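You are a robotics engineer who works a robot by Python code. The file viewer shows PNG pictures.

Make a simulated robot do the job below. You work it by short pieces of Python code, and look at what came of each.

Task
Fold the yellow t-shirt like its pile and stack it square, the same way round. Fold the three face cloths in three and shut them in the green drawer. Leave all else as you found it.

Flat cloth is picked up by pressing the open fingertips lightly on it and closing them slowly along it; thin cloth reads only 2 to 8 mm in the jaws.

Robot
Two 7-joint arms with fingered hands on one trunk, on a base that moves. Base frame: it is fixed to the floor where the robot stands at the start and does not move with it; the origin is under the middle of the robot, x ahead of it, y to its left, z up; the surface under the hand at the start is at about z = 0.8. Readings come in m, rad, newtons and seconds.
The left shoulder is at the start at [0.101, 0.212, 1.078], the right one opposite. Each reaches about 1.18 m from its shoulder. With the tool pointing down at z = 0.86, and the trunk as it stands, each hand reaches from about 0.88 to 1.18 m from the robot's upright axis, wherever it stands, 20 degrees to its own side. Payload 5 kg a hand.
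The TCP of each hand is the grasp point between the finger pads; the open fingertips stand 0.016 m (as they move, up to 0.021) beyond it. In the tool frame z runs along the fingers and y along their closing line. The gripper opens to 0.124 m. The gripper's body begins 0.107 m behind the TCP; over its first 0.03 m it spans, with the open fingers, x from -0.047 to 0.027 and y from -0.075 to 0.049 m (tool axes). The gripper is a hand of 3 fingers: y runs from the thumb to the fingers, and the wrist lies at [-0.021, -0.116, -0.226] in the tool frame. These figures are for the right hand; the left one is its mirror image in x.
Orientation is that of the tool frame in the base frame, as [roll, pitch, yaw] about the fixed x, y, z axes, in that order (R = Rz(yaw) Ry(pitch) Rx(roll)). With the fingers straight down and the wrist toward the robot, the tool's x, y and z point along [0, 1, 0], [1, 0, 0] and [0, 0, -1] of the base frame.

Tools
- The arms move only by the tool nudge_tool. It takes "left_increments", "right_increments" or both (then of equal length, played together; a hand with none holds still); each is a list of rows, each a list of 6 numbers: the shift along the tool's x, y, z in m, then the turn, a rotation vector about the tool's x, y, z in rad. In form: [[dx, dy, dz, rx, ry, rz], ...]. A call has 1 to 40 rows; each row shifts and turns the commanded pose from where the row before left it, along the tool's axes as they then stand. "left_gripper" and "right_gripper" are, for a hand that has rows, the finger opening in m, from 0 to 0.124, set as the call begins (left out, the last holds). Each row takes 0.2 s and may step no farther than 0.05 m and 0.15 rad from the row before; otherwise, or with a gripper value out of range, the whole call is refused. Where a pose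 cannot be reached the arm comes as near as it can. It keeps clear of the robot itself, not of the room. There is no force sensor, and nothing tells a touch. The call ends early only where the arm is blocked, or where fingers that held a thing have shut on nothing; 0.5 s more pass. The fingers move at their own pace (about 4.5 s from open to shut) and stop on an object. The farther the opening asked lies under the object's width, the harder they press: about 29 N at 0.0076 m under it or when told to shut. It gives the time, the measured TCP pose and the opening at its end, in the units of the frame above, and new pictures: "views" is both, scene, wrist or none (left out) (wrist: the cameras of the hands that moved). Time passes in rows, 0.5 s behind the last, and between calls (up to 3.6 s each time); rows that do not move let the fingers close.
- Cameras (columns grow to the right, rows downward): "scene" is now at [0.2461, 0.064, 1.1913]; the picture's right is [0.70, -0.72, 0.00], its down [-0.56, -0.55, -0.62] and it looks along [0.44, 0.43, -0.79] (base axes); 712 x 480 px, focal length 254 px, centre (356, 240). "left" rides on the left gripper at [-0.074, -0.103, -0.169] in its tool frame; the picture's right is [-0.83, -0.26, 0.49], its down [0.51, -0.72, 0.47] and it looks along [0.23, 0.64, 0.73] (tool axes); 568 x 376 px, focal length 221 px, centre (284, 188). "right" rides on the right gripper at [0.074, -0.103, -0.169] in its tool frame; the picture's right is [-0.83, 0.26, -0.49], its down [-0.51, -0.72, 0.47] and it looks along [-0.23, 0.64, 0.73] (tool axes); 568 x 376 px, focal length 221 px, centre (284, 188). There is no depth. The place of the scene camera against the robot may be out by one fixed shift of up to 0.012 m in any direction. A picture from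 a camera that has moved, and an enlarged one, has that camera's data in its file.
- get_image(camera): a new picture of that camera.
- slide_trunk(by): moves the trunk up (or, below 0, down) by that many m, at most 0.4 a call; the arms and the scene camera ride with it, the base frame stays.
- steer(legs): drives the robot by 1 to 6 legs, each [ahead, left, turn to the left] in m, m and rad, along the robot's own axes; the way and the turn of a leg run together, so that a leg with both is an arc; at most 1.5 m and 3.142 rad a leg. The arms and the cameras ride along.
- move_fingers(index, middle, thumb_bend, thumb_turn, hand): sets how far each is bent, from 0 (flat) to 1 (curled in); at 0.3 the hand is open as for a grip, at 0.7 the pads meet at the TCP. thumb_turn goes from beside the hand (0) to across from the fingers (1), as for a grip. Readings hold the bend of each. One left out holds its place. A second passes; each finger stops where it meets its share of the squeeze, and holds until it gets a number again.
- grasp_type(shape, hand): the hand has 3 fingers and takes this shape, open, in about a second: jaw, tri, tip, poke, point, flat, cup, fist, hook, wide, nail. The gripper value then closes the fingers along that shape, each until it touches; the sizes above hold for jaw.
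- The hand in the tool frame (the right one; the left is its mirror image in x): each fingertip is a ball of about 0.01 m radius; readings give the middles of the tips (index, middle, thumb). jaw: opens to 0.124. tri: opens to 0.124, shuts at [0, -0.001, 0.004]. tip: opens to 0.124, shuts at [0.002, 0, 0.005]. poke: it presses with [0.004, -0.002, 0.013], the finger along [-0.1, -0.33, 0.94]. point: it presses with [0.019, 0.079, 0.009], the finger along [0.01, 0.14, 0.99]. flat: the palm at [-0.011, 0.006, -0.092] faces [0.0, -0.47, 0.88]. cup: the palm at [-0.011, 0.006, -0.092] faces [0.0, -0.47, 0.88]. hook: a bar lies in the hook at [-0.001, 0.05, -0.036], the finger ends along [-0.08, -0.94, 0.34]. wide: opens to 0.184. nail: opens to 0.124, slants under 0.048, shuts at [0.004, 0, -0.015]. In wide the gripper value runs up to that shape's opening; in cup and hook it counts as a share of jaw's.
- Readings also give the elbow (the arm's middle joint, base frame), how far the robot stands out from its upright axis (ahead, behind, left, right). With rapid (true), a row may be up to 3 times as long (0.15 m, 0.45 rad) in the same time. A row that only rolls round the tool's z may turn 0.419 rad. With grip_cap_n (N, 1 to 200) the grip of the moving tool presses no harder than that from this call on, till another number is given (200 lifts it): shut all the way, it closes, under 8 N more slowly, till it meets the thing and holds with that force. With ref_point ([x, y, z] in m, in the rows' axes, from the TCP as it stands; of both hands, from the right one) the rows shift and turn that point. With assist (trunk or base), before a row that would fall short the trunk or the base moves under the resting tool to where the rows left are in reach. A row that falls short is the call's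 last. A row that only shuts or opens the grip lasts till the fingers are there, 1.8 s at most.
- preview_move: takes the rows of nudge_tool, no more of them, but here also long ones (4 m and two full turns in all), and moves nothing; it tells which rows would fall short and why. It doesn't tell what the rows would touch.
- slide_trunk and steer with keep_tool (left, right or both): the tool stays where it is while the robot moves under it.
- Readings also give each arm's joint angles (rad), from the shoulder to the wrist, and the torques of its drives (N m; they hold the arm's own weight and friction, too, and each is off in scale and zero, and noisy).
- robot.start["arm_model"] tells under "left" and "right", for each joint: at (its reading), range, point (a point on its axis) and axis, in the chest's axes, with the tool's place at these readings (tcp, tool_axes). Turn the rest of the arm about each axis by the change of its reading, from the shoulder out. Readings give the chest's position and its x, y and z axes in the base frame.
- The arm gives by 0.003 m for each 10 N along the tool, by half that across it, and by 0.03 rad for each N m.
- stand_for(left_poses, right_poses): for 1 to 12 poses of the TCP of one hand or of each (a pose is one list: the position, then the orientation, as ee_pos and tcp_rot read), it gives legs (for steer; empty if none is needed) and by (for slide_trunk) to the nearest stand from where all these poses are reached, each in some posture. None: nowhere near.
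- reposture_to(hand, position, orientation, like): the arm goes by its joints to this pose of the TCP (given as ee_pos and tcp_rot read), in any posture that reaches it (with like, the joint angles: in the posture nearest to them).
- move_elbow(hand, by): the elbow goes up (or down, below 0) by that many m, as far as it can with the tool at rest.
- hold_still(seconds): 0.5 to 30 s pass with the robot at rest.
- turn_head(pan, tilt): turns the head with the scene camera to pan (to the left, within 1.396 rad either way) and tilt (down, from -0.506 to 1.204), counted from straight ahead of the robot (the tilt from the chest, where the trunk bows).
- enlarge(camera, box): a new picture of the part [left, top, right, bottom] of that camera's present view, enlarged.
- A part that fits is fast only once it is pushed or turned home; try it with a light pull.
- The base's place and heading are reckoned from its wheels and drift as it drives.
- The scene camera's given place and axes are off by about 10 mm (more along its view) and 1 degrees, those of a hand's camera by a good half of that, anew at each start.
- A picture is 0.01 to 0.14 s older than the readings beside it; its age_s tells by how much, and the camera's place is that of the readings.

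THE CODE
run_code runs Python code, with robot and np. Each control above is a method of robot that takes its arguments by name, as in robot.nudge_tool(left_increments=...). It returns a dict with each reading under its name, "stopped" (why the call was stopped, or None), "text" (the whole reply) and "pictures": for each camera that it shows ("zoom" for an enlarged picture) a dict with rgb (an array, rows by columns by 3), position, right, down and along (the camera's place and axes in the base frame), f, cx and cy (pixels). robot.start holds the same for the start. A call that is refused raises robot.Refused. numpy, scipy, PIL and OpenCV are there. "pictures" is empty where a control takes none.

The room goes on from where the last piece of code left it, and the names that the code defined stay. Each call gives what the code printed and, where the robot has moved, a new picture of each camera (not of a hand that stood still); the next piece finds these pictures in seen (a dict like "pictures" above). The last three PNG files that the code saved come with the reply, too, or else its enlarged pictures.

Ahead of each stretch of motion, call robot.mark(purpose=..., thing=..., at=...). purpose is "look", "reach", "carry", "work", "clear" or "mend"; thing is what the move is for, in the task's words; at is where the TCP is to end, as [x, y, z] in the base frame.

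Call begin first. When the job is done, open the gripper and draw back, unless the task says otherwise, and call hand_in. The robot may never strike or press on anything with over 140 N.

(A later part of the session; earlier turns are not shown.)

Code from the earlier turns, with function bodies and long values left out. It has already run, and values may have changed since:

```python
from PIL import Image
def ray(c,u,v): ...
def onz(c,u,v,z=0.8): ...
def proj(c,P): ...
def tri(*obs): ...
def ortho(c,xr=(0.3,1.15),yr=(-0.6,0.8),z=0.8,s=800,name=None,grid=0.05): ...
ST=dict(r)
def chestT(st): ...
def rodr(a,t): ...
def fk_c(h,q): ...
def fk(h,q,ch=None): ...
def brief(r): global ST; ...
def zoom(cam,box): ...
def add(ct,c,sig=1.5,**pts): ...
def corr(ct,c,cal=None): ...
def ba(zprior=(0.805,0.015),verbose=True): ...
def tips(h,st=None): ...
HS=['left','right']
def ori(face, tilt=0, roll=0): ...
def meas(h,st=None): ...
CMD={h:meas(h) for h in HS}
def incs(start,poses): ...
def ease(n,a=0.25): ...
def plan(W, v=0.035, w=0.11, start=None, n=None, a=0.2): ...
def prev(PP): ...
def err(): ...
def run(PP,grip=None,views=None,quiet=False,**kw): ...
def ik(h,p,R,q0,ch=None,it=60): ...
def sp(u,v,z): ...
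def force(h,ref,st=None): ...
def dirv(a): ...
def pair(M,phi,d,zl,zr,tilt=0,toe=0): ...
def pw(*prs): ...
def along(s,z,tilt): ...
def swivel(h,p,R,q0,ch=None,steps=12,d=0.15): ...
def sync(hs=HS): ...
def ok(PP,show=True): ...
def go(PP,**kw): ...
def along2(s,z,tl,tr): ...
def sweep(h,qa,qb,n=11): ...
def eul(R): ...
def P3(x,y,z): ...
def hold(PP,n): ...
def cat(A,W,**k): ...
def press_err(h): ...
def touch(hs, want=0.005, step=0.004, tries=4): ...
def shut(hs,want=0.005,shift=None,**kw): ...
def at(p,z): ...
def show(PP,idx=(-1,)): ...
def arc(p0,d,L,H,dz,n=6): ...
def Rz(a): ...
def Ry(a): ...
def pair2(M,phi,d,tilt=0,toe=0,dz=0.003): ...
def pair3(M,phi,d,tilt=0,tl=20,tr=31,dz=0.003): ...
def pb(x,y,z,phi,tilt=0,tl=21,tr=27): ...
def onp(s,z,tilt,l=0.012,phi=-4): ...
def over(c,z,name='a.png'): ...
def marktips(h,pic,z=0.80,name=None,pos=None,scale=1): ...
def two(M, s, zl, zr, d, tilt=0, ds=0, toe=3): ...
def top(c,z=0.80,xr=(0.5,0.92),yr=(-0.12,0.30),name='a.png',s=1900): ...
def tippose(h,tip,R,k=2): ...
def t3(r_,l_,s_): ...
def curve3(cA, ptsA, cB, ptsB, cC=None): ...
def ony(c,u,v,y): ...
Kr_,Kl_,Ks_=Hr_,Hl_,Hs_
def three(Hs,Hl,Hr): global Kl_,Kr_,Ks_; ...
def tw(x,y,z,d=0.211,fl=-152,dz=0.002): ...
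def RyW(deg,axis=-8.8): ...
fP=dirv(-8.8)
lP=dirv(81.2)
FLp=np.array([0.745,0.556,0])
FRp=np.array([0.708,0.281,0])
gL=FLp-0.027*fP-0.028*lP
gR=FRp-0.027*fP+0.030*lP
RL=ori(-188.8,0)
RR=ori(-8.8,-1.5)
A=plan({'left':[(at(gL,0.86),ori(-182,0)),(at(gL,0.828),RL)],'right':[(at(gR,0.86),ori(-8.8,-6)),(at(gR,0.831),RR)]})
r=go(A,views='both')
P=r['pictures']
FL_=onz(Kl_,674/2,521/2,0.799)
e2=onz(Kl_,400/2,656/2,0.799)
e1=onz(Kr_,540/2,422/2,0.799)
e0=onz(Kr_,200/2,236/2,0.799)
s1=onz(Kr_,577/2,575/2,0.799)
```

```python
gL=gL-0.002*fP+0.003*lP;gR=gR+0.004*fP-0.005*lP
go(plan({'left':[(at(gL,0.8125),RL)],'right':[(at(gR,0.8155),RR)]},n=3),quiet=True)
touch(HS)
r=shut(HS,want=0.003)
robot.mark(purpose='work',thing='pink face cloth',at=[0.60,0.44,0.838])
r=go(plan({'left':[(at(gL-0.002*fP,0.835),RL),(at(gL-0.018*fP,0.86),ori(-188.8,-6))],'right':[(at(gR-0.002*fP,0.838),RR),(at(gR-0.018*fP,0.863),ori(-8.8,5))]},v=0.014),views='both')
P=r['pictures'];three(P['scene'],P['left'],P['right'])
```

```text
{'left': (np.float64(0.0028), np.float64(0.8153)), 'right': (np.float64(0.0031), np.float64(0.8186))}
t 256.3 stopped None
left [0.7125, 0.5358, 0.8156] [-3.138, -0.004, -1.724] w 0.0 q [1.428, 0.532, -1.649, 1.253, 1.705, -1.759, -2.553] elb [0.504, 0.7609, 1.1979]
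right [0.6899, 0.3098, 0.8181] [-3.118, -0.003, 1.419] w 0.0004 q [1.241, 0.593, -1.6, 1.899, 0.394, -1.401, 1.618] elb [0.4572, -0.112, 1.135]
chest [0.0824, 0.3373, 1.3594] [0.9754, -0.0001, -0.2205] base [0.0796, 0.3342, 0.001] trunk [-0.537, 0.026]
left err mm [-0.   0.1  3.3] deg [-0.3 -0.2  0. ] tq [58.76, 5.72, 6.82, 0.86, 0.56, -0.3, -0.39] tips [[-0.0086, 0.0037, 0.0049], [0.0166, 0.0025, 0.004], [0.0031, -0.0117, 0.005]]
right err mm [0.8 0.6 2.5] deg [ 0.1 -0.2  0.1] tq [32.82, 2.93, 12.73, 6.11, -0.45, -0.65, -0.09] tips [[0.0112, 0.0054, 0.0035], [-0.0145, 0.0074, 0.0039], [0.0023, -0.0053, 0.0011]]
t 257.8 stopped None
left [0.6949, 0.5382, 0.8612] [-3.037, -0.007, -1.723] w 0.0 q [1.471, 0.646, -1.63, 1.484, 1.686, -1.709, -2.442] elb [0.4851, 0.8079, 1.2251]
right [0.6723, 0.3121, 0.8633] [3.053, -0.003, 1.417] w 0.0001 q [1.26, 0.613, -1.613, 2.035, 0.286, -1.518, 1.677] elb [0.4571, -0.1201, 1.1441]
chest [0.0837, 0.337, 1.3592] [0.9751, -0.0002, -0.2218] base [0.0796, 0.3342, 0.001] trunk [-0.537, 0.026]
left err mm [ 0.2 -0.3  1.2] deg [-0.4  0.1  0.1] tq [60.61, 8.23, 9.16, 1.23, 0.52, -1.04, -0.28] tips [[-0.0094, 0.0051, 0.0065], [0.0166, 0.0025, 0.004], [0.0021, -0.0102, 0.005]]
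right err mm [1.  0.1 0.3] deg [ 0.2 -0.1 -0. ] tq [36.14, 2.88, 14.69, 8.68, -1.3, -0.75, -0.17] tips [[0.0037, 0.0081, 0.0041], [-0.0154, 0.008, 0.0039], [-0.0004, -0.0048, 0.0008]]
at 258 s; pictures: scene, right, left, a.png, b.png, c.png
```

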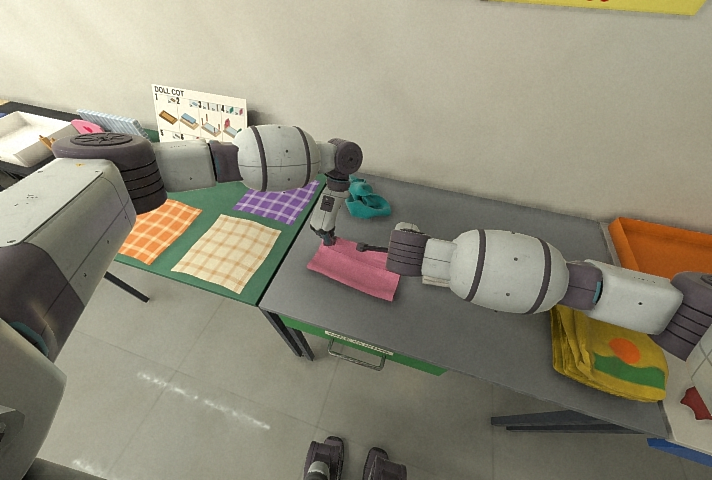

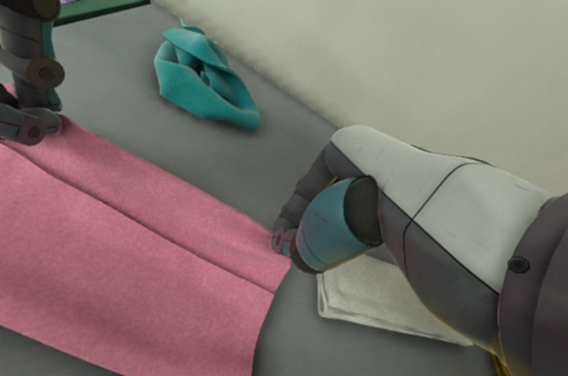

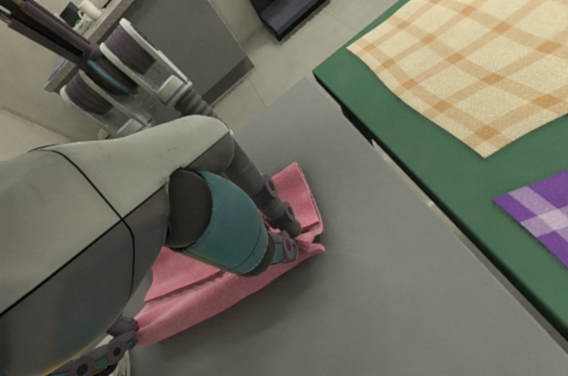

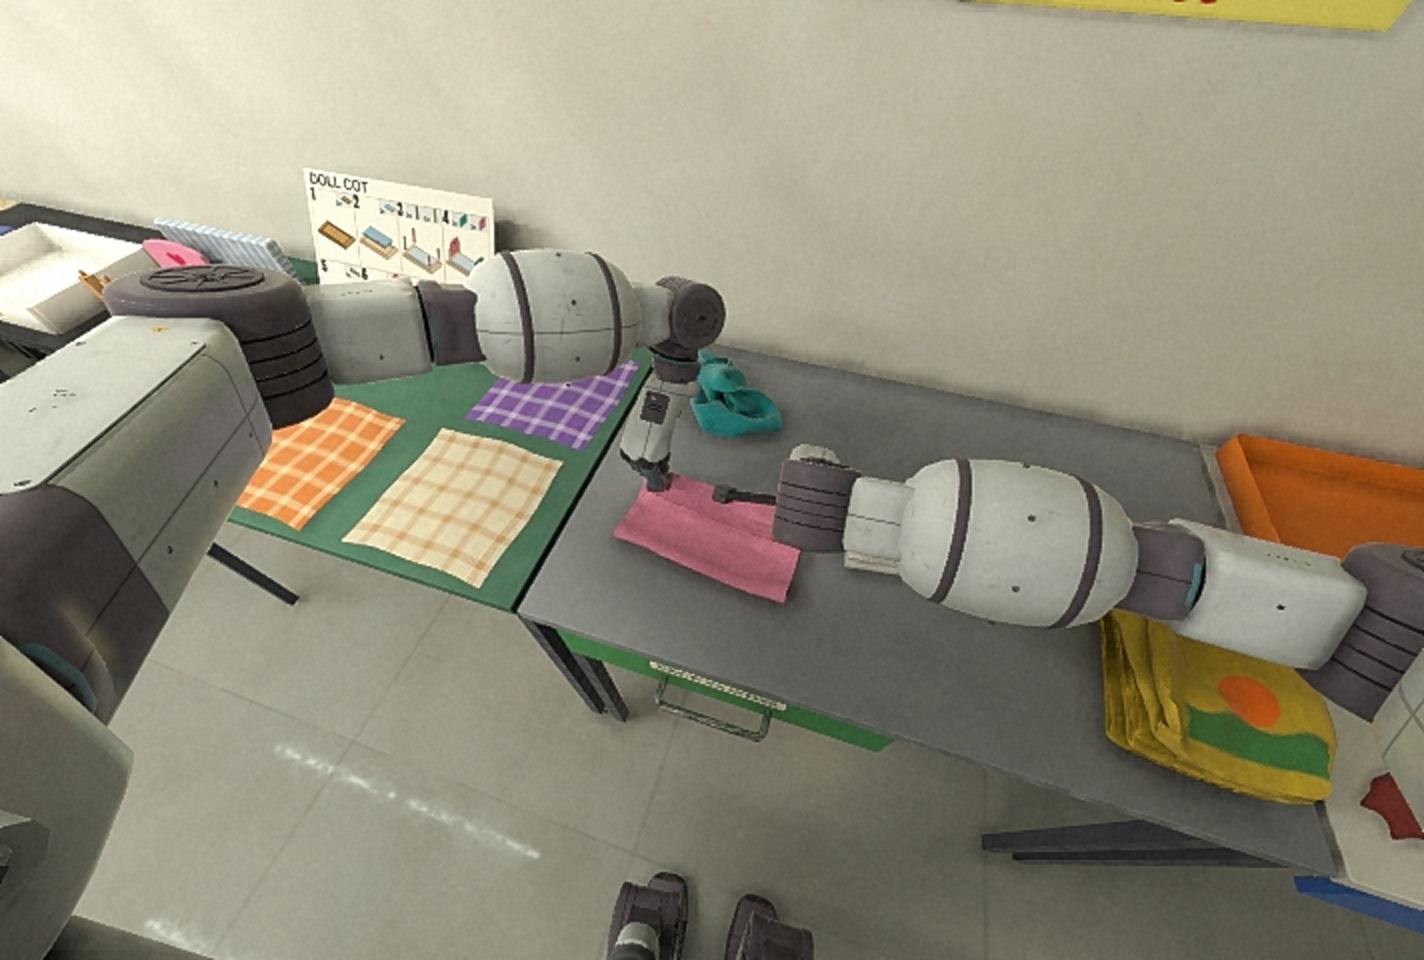

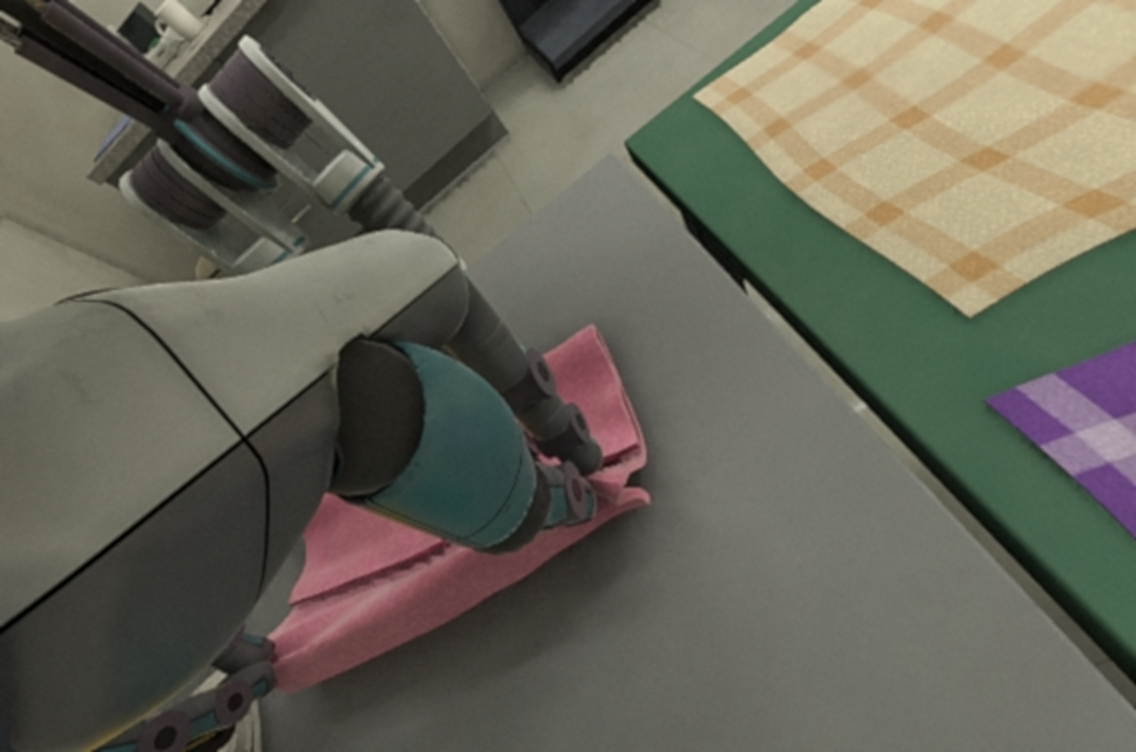

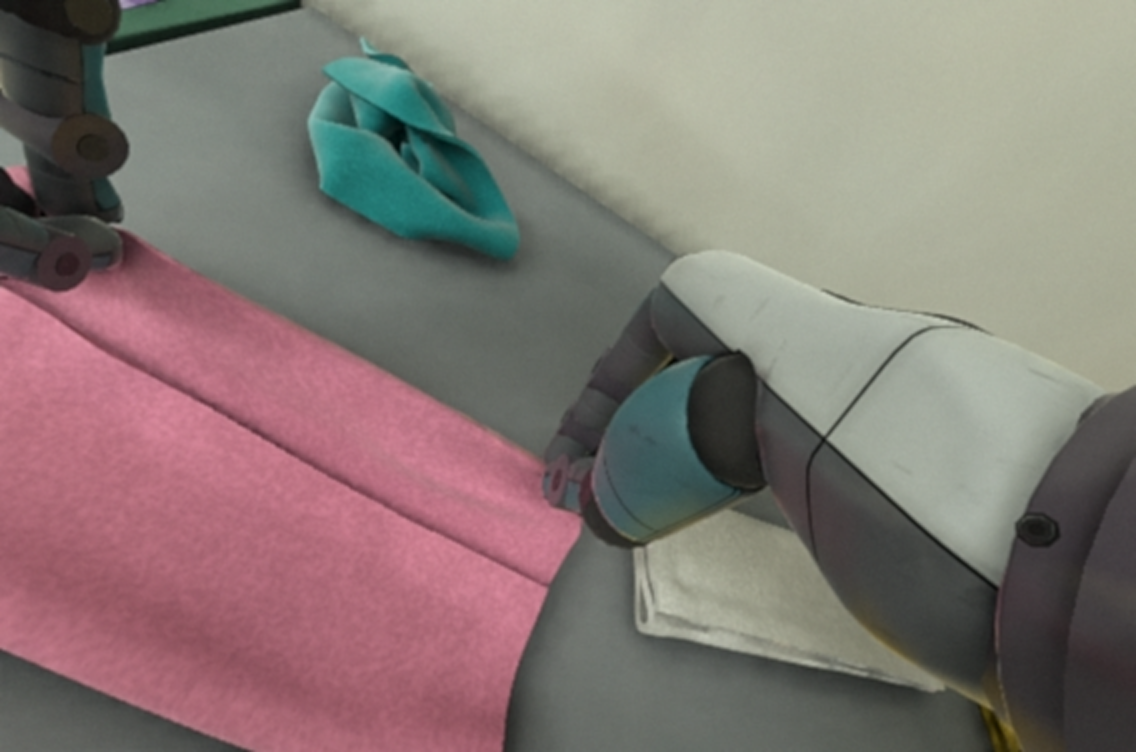

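```python
zs=zoom('scene',[290,220,430,320]);Image.fromarray(zs['rgb']).save('a.png');Kz=corr('scene',zs)
zl=zoom('left',[240,150,360,280]);Image.fromarray(zl['rgb']).save('b.png')
print(onz(Ks_,786/2,602/2,0.806),onz(Ks_,614/2,535/2,0.806),onz(Kl_,595/2,325/2,0.81))
print('flap edge L',onz(Kl_,640/2,445/2,0.82))
```

```text
[0.54562983 0.30958099 0.806     ] [0.60217216 0.58665574 0.806     ] [0.59643808 0.58885688 0.81      ]
flap edge L [0.68552148 0.57021473 0.82      ]
at 258 s; pictures: a.png, b.png
```

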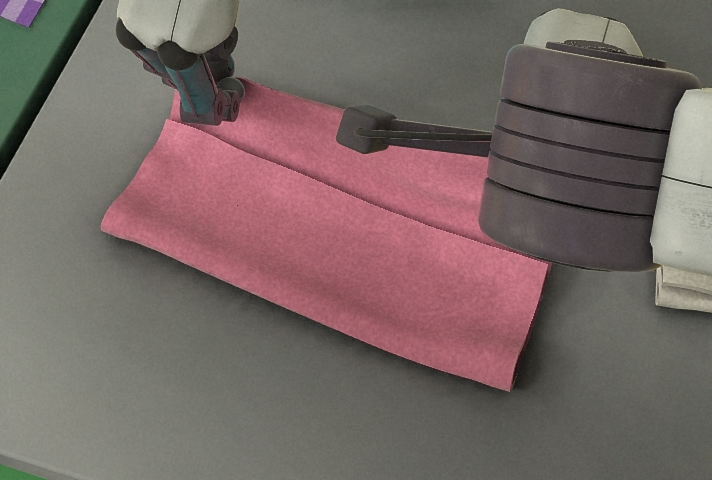

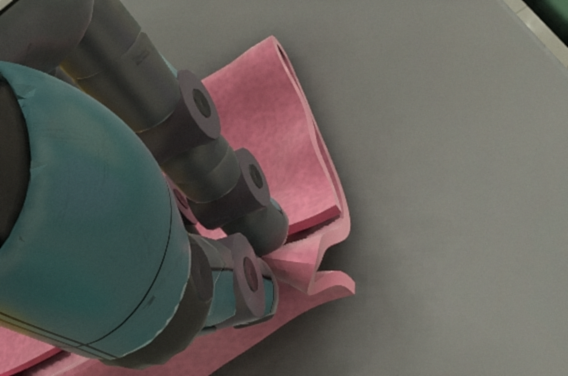

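```python
fP=dirv(-10.5);lP=dirv(79.5)
eL=np.array([0.599,0.5875,0])-0.029*lP+0.047*fP;eR=np.array([0.5456,0.3096,0])+0.027*lP+0.044*fP
mL=(CMD['left'][0]+eL)/2;mR=(CMD['right'][0]+eR)/2
PP=plan({'left':[(at(mL,0.860),ori(-190,-24)),(at(eL,0.837),ori(-190.5,-43))],'right':[(at(mR,0.864),ori(-10,24)),(at(eR,0.841),ori(-10.5,43))]},v=0.016,w=0.10)
r=go(PP,views='both')
P=r['pictures'];three(P['scene'],P['left'],P['right'])
zl=zoom('left',[240,150,360,280]);Image.fromarray(zl['rgb']).save('b.png')
```

```text
t 260.4 stopped None
left [0.6399, 0.5502, 0.838] [-2.389, 0.0, -1.752] w 0.0 q [1.353, 0.953, -1.676, 2.054, 1.018, -1.234, -2.114] elb [0.3781, 0.9179, 1.2192]
right [0.5948, 0.3282, 0.8416] [2.393, 0.0, 1.386] w 0.0 q [1.037, 0.496, -1.878, 2.037, -0.661, -1.887, 1.85] elb [0.4129, -0.072, 1.046]
chest [0.0842, 0.3371, 1.3587] [0.9747, -0.0001, -0.2236] base [0.0796, 0.3342, 0.001] trunk [-0.537, 0.026]
left err mm [-0.  -0.2  1. ] deg [-0.  -0.1  0.1] tq [44.41, 14.63, 8.41, 5.12, -0.33, -0.2, -0.41] tips [[-0.0094, 0.0051, 0.0065], [0.0166, 0.0025, 0.004], [0.0015, -0.0123, 0.005]]
right err mm [1.  0.1 0.6] deg [ 0.   0.1 -0.1] tq [27.9, 2.97, 10.89, 9.45, -1.53, -1.09, 0.34] tips [[0.0046, 0.0076, 0.0041], [-0.0154, 0.008, 0.0039], [-0.0004, -0.0048, 0.0008]]
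at 261 s; pictures: scene, right, left, a.png, c.png, b.png
```

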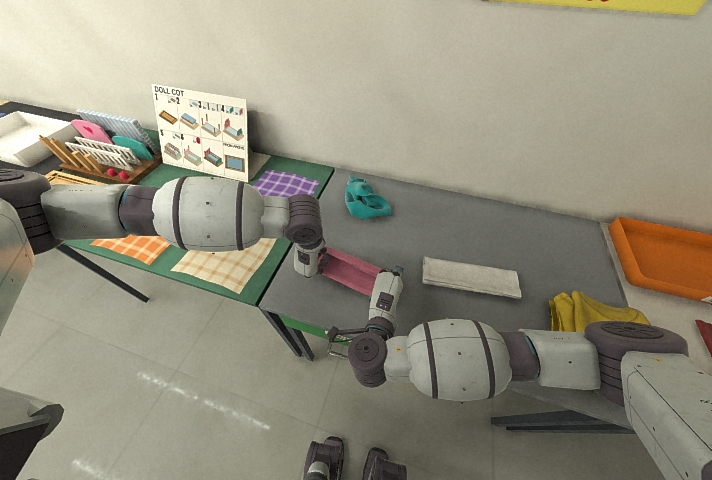

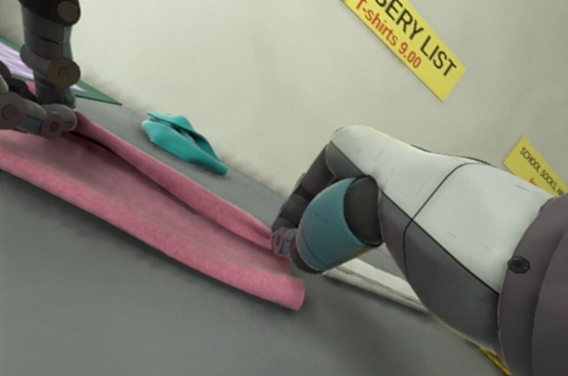

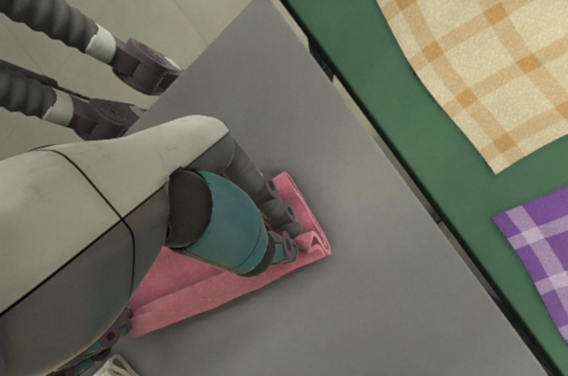

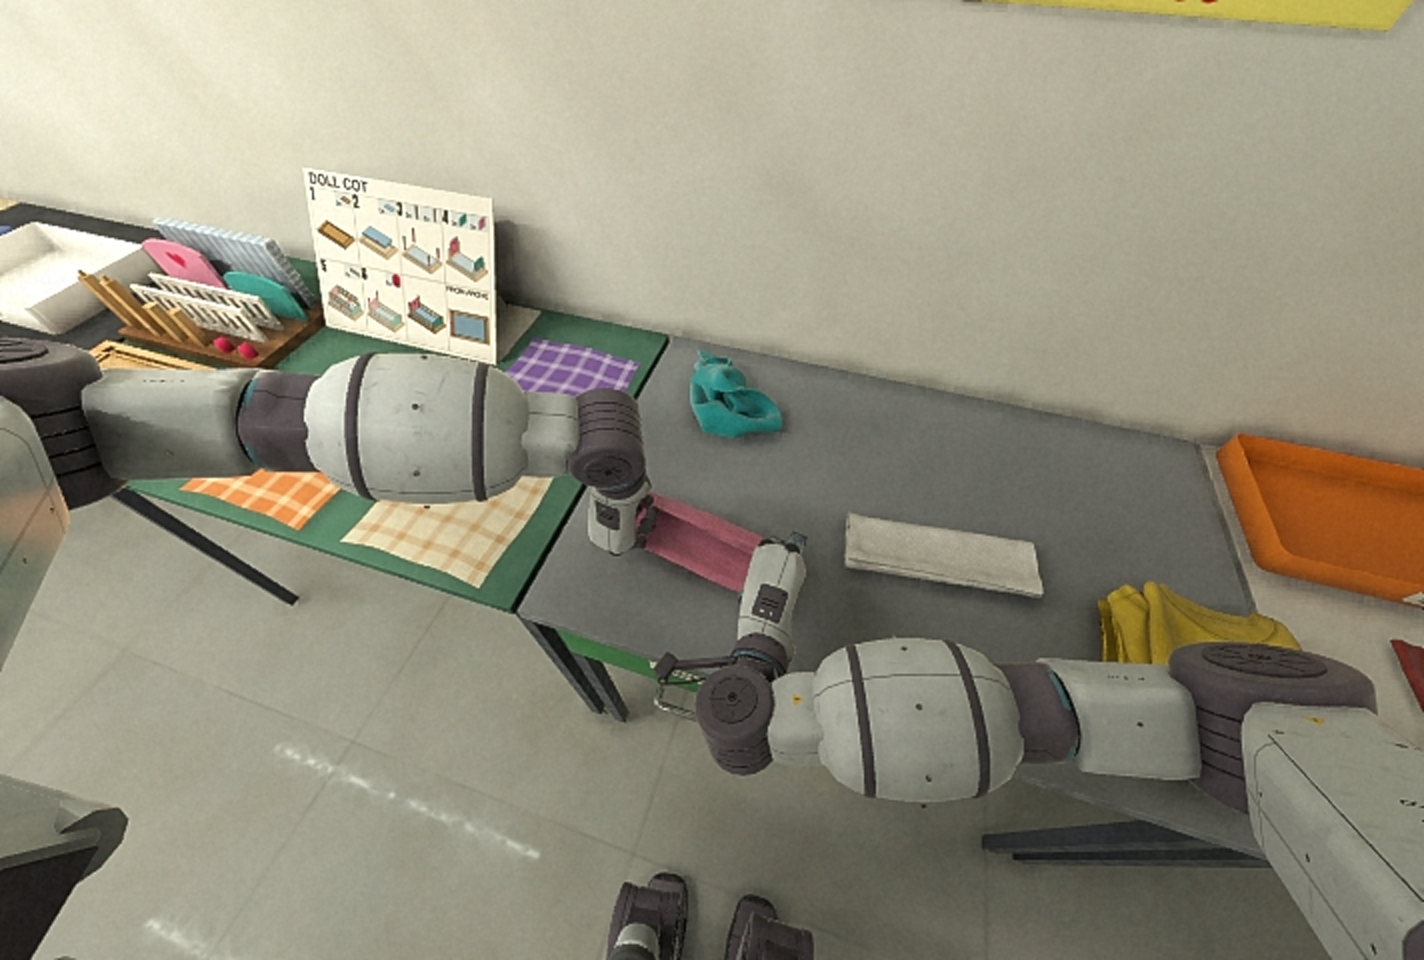

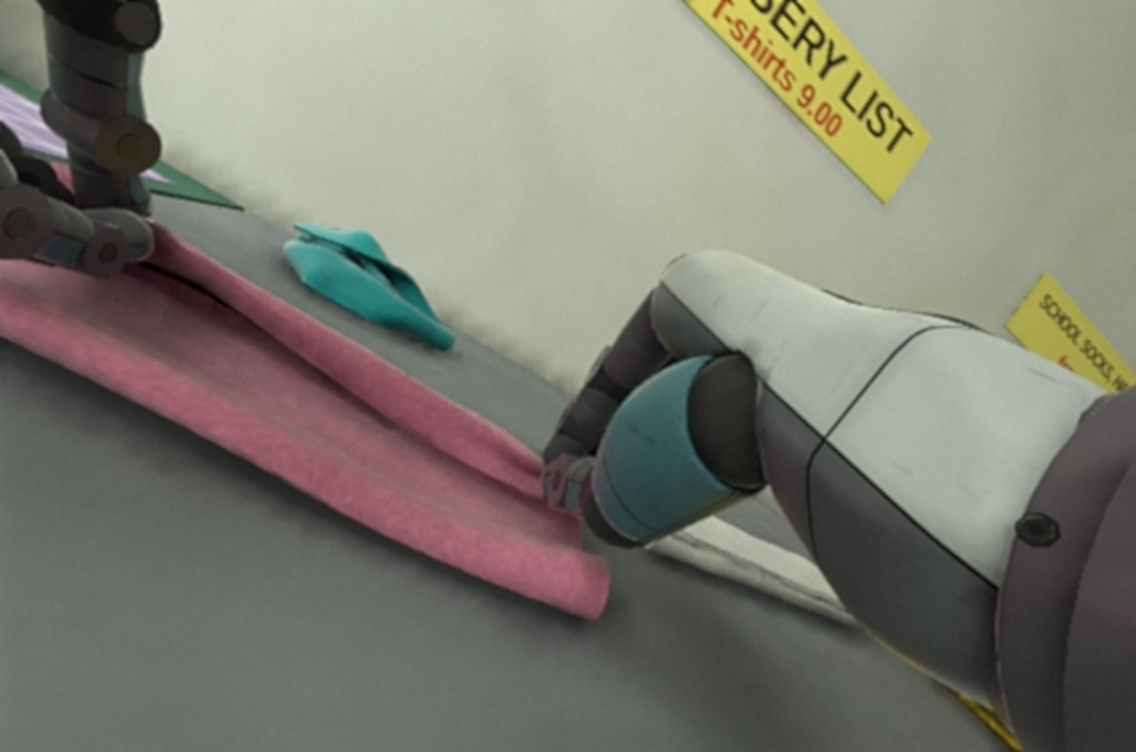

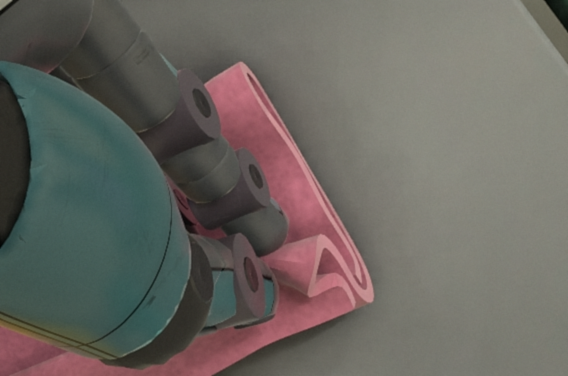

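```python
Kzl=corr('left',zl)
a=onz(Kzl,243,63,0.807);b=onz(Kzl,373,298,0.805);print(a,b,(b-a)@fP)
b2=onz(Kl_,136,337,0.805);b3=onz(Kl_,220,305,0.805);f1R=np.array([0.5456,0.3096,0]);print(b2,(b2-f1R)@fP,b3,(b3-(a+f1R)/2)@fP)
print(onz(Kr_,603/2,612/2,0.803))
zl2=zoom('left',[100,220,340,360]);Image.fromarray(zl2['rgb']).save('a.png')
```

```text
[0.59771487 0.58865532 0.807     ] [0.68774057 0.56723416 0.805     ] 0.09242190673792686
[0.62320767 0.29887035 0.805     ] 0.0782634413900728 [0.65887714 0.42745528 0.805     ] 0.08970867918923559
[0.55393327 0.30079163 0.803     ]
at 261 s; pictures: a.png
```

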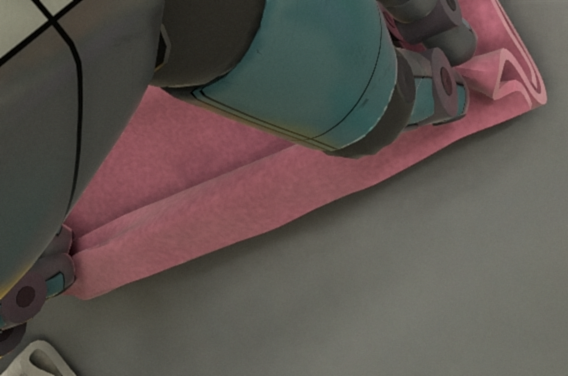

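```python
robot.mark(purpose='clear',thing='pink face cloth',at=[0.56,0.45,0.91])
pl,Rl=CMD['left'];pr_,Rr=CMD['right']
A=plan({'left':[(pl+[0,0,0.011],Rl)],'right':[(pr_+[0,0,0.011]+0.002*fP,Rr)]},n=5,a=0.05)
B=cat(A,{'left':[(pl-0.032*fP+[0,0,0.020]+0.004*lP,ori(-190.5,-42)),(pl-0.055*fP+[0,0,0.065]+0.004*lP,ori(-185,-25))],
         'right':[(pr_-0.032*fP+[0,0,0.020]-0.004*lP,ori(-10.5,40)),(pr_-0.055*fP+[0,0,0.065]-0.004*lP,ori(-10.5,22))]},v=0.022)
r=go(B,grip={'left':0.035,'right':0.035},views='both')
P=r['pictures'];three(P['scene'],P['left'],P['right'])
zs=zoom('scene',[290,220,430,320]);Image.fromarray(zs['rgb']).save('a.png')
```

```text
t 263.2 stopped None
left [0.5865, 0.5649, 0.9031] [-2.704, -0.003, -1.658] w 0.0362 q [1.449, 0.969, -1.616, 2.079, 1.417, -1.484, -2.107] elb [0.385, 0.9229, 1.2519]
right [0.5395, 0.3339, 0.9061] [2.759, -0.002, 1.388] w 0.0343 q [0.768, 0.534, -1.408, 2.32, -0.428, -1.862, 1.45] elb [0.3299, -0.0881, 0.9899]
chest [0.0838, 0.3369, 1.3593] [0.9752, -0.0001, -0.2214] base [0.0796, 0.3342, 0.001] trunk [-0.537, 0.026]
left err mm [-0.1  0.5  1.1] deg [-0.2 -0.1  0. ] tq [43.96, 9.45, 8.7, 4.47, 0.72, -0.2, -0.41] tips [[-0.0086, 0.0268, 0.0051], [0.0156, 0.0272, 0.005], [0.0005, -0.0275, 0.003]]
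right err mm [ 0.5 -0.3  0.1] deg [0.1 0.1 0. ] tq [21.86, 2.24, 10.41, 12.84, -1.5, 0.2, 0.12] tips [[0.0094, 0.0273, 0.0045], [-0.0159, 0.0272, 0.0041], [0.0, -0.0284, 0.0029]]
at 263 s; pictures: scene, right, left, b.png, c.png, a.png
```

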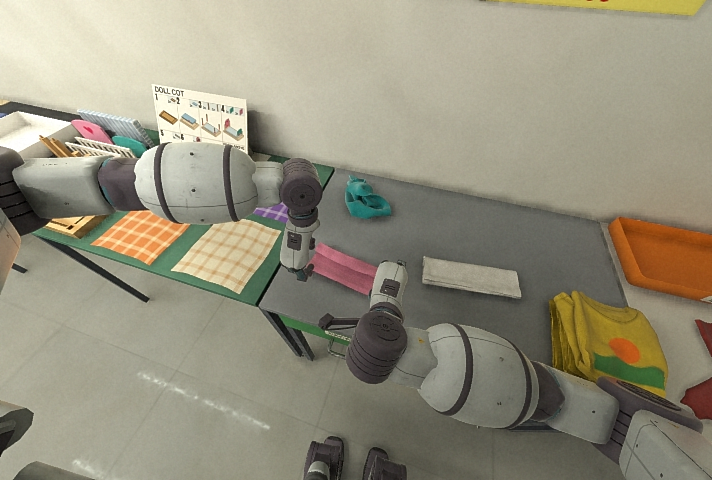

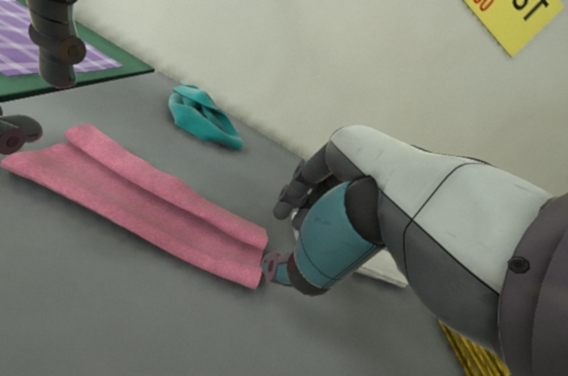

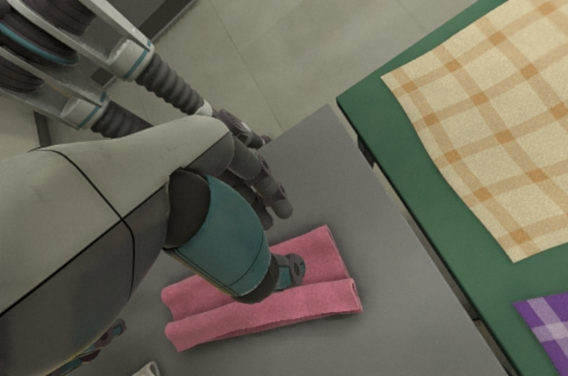

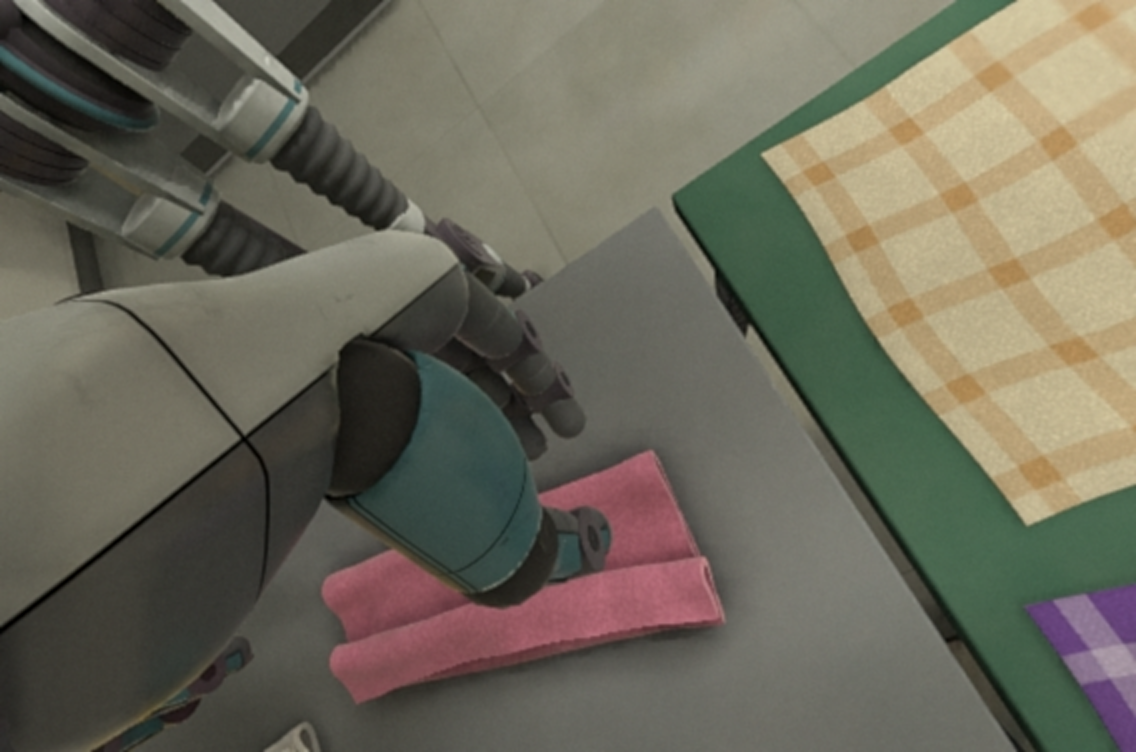

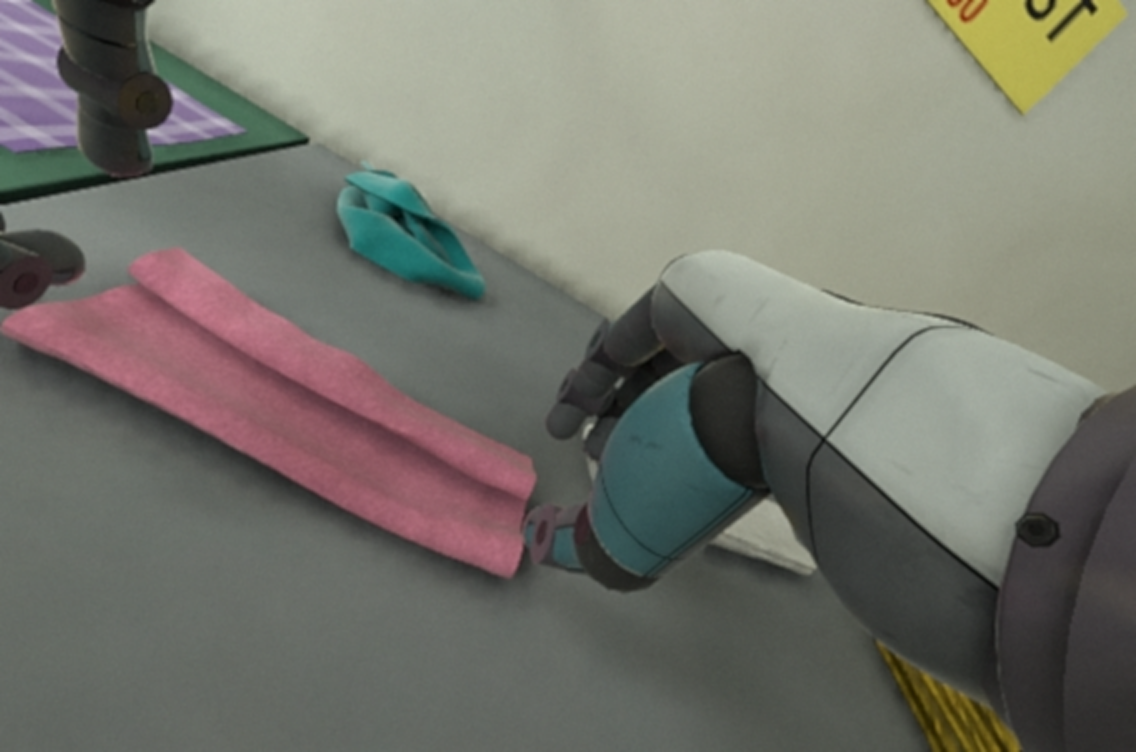

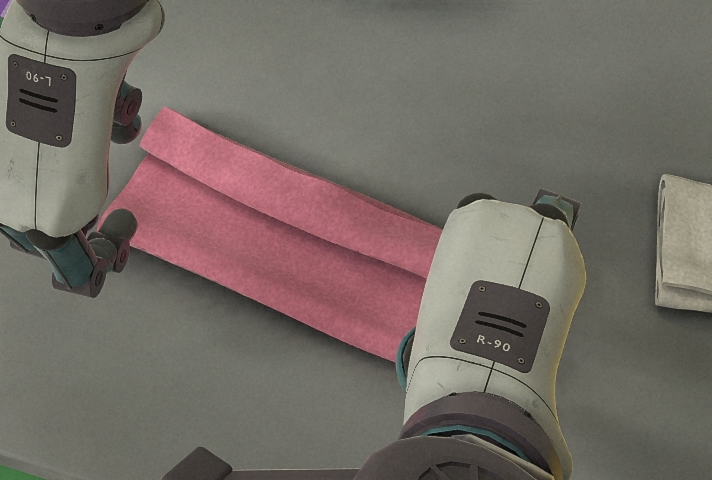

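```python
zl=zoom('left',[310,250,400,330]);Image.fromarray(zl['rgb']).save('a.png')
zl2=zoom('left',[140,270,260,370]);Image.fromarray(zl2['rgb']).save('b.png')
zr=zoom('right',[190,200,310,300]);Image.fromarray(zr['rgb']).save('c.png')
```

```text
at 263 s; pictures: a.png, b.png, c.png
```

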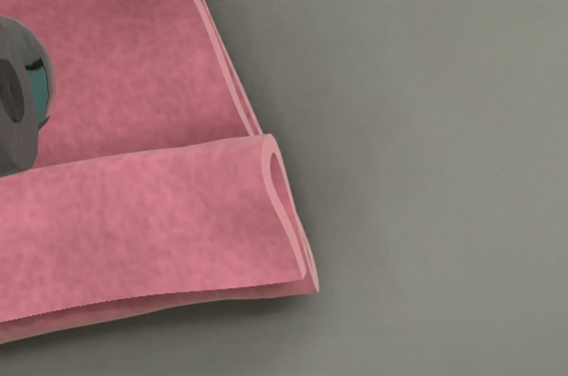

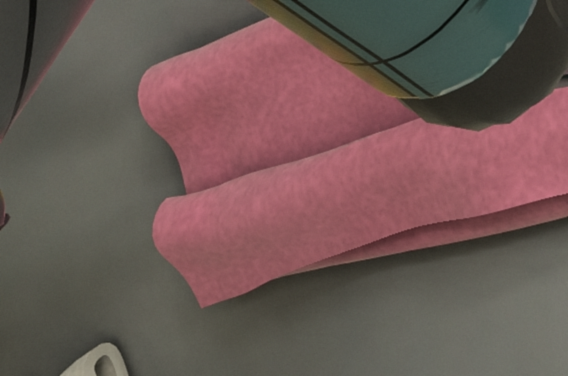

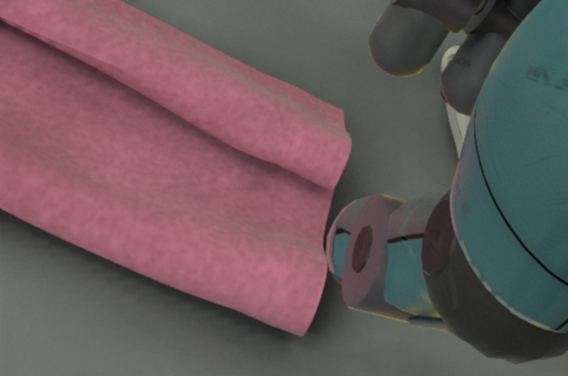

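```python
Kz=corr('scene',zs);A1=corr('left',zl);A2=corr('left',zl2);A3=corr('right',zr)
print('lip corner L',tri((A1,304,277),(Kz,165,107),(Kr_,90,124.5)))
print('loop L',tri((A1,266,137),(Kz,140,146),(Kr_,65.5,135)))
print('lip corner R',tri((A2,202,307),(A3,343,111)))
print('loop top R',tri((A2,153,232),(A3,350,142)))
print('fold1 R',tri((A2,141,85),(A3,315,320)))
ortho(Kl_,(0.5,0.75),(0.25,0.63),0.82,2200,'a.png',0.02);ortho(Kz,(0.5,0.75),(0.25,0.63),0.82,2200,'b.png',0.02);ortho(Kr_,(0.5,0.75),(0.25,0.63),0.823,2200,'c.png',0.02);
```

```text
lip corner L (array([0.69030573, 0.56789305, 0.82313164]), [0.0069, 0.0025, 0.0055])
loop L (array([0.66182924, 0.57715109, 0.81543843]), [0.0063, 0.0017, 0.006])
lip corner R (array([0.62883118, 0.30567218, 0.81589614]), [0.0056, 0.0056])
loop top R (array([0.59636026, 0.31411513, 0.83208474]), [0.0063, 0.0063])
fold1 R (array([0.54194319, 0.31274704, 0.81020321]), [0.0031, 0.0031])
at 263 s; pictures: a.png, b.png, c.png
```

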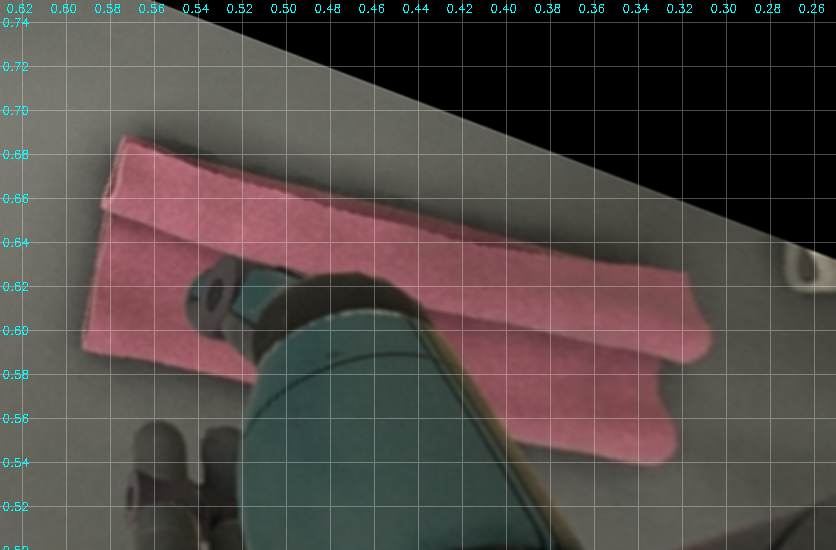

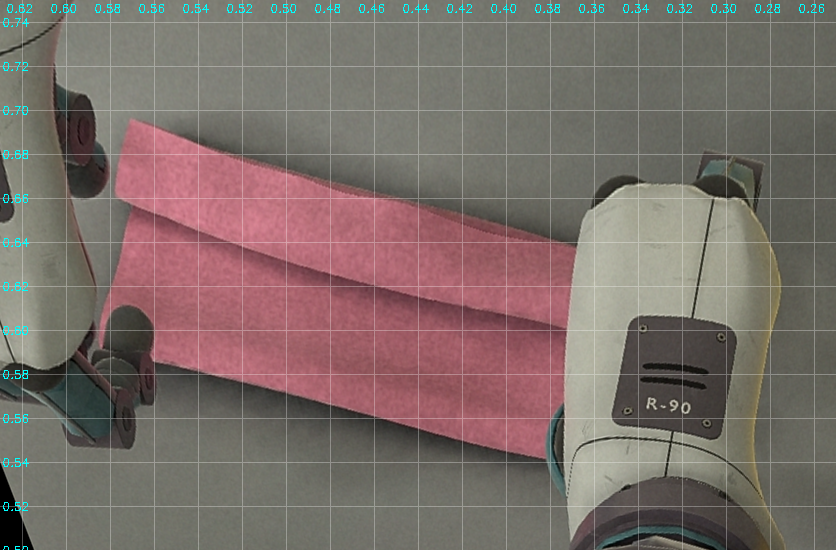

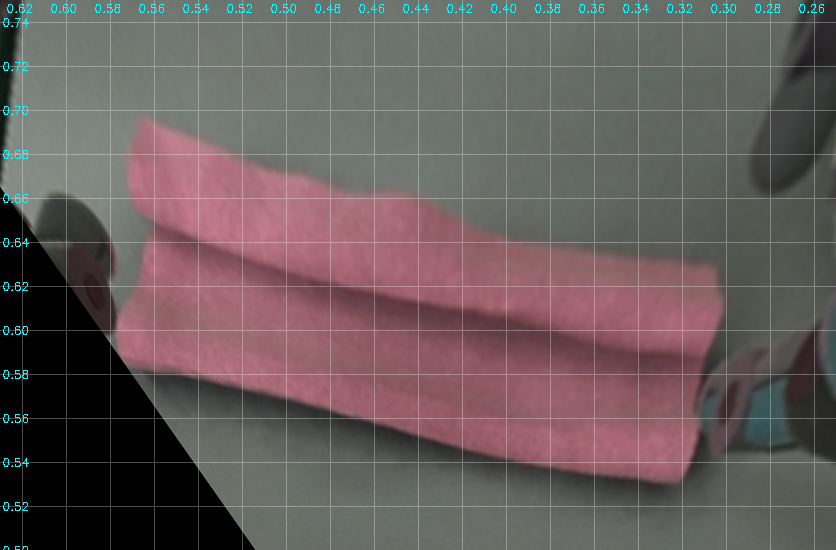

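```python
def tipT(h,R,idx,p):
    t=np.array(ST[h+'_fingertips'])[idx].mean(0);return np.array(p)-R@t
fP=dirv(-12);lP=dirv(78)
RLs=ori(-185,16);RRs=ori(-12,-16)
sL=np.array([0.669,0.527,0]);sR=np.array([0.628,0.352,0])
def both(a,zl_,zr_,RLs=RLs,RRs=RRs): return ((tipT('left',RLs,[2],at(sL+a*fP,zl_)),RLs),(tipT('right',RRs,[0,1],at(sR+a*fP,zr_)),RRs))
A=plan(pw(both(-0.005,0.875,0.879,ori(-185,4),ori(-12,-4)),both(0.003,0.845,0.849),both(0,0.828,0.832)),v=0.025)
B=cat(A,pw(both(-0.01,0.825,0.829),both(-0.06,0.825,0.829),both(-0.078,0.832,0.836),both(-0.09,0.87,0.874)),v=0.014)
print(len(A['left']),len(B['left']));show(A);show(B);ok(B)
print(A['left'][-1][0],A['right'][-1][0])
```

```text
9 20
left 8 [ 1.41  0.53 -1.66  1.26  1.91 -1.93 -2.44] 0.0 elb [0.5  0.76 1.19] wr [0.81 0.49 1.02]
right 8 [ 0.79  0.41 -1.03  1.98  0.36 -1.79  1.28] 0.0001 elb [ 0.36 -0.04  0.98] wr [0.55 0.35 1.09]
left 19 [ 1.41  0.71 -1.65  1.62  1.96 -1.88 -2.27] 0.0 elb [0.46 0.84 1.21] wr [0.73 0.51 1.07]
right 19 [ 0.75  0.38 -1.06  2.19  0.32 -1.97  1.38] 0.0 elb [ 0.35 -0.03  0.97] wr [0.46 0.37 1.13]
['every row is in reach']
[0.64353324 0.52972996 0.83846381] [0.60421308 0.36037867 0.84364454]
at 263 s; pictures: scene
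```

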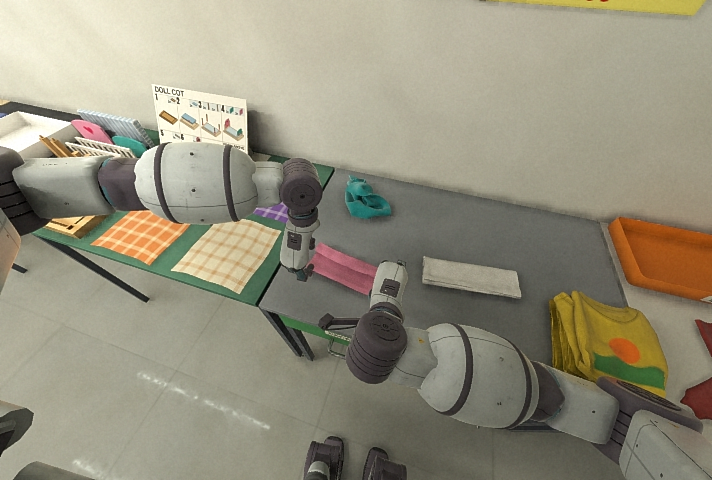

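```python
robot.mark(purpose='mend',thing='pink face cloth',at=[0.59,0.45,0.838])
B=cat(A,pw(both(-0.008,0.825,0.829),both(-0.035,0.825,0.829)),v=0.012)
r=go(B,views='both')
P=r['pictures'];three(P['scene'],P['left'],P['right'])
zl=zoom('left',[240,170,380,290]);Image.fromarray(zl['rgb']).save('b.png')
zs=zoom('scene',[290,220,430,320]);Image.fromarray(zs['rgb']).save('a.png')
```

```text
t 266.2 stopped None
left [0.6092, 0.5376, 0.8363] [2.864, -0.005, -1.655] w 0.0338 q [1.435, 0.592, -1.728, 1.381, 1.953, -1.861, -2.405] elb [0.491, 0.7863, 1.2018]
right [0.5714, 0.3674, 0.8406] [-2.868, 0.001, 1.363] w 0.0343 q [0.764, 0.41, -1.056, 2.039, 0.326, -1.819, 1.323] elb [0.3498, -0.0371, 0.9768]
chest [0.0837, 0.337, 1.359] [0.975, -0.0001, -0.2223] base [0.0796, 0.3342, 0.001] trunk [-0.537, 0.026]
left err mm [-0.1  0.6  0.8] deg [-0.3 -0.1  0.2] tq [58.66, 6.22, 7.64, 1.95, 1.51, -1.03, -0.33] tips [[-0.0086, 0.0268, 0.0051], [0.0156, 0.0272, 0.005], [-0.0002, -0.0281, 0.0042]]
right err mm [ 1.4 -0.3 -0. ] deg [-0.1 -0.3  0.1] tq [27.48, -1.37, 10.44, 12.95, -0.67, 0.09, 0.08] tips [[0.0094, 0.0273, 0.0045], [-0.0159, 0.0272, 0.0041], [0.0, -0.0284, 0.0029]]
at 266 s; pictures: scene, right, left, c.png, b.png, a.png
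```

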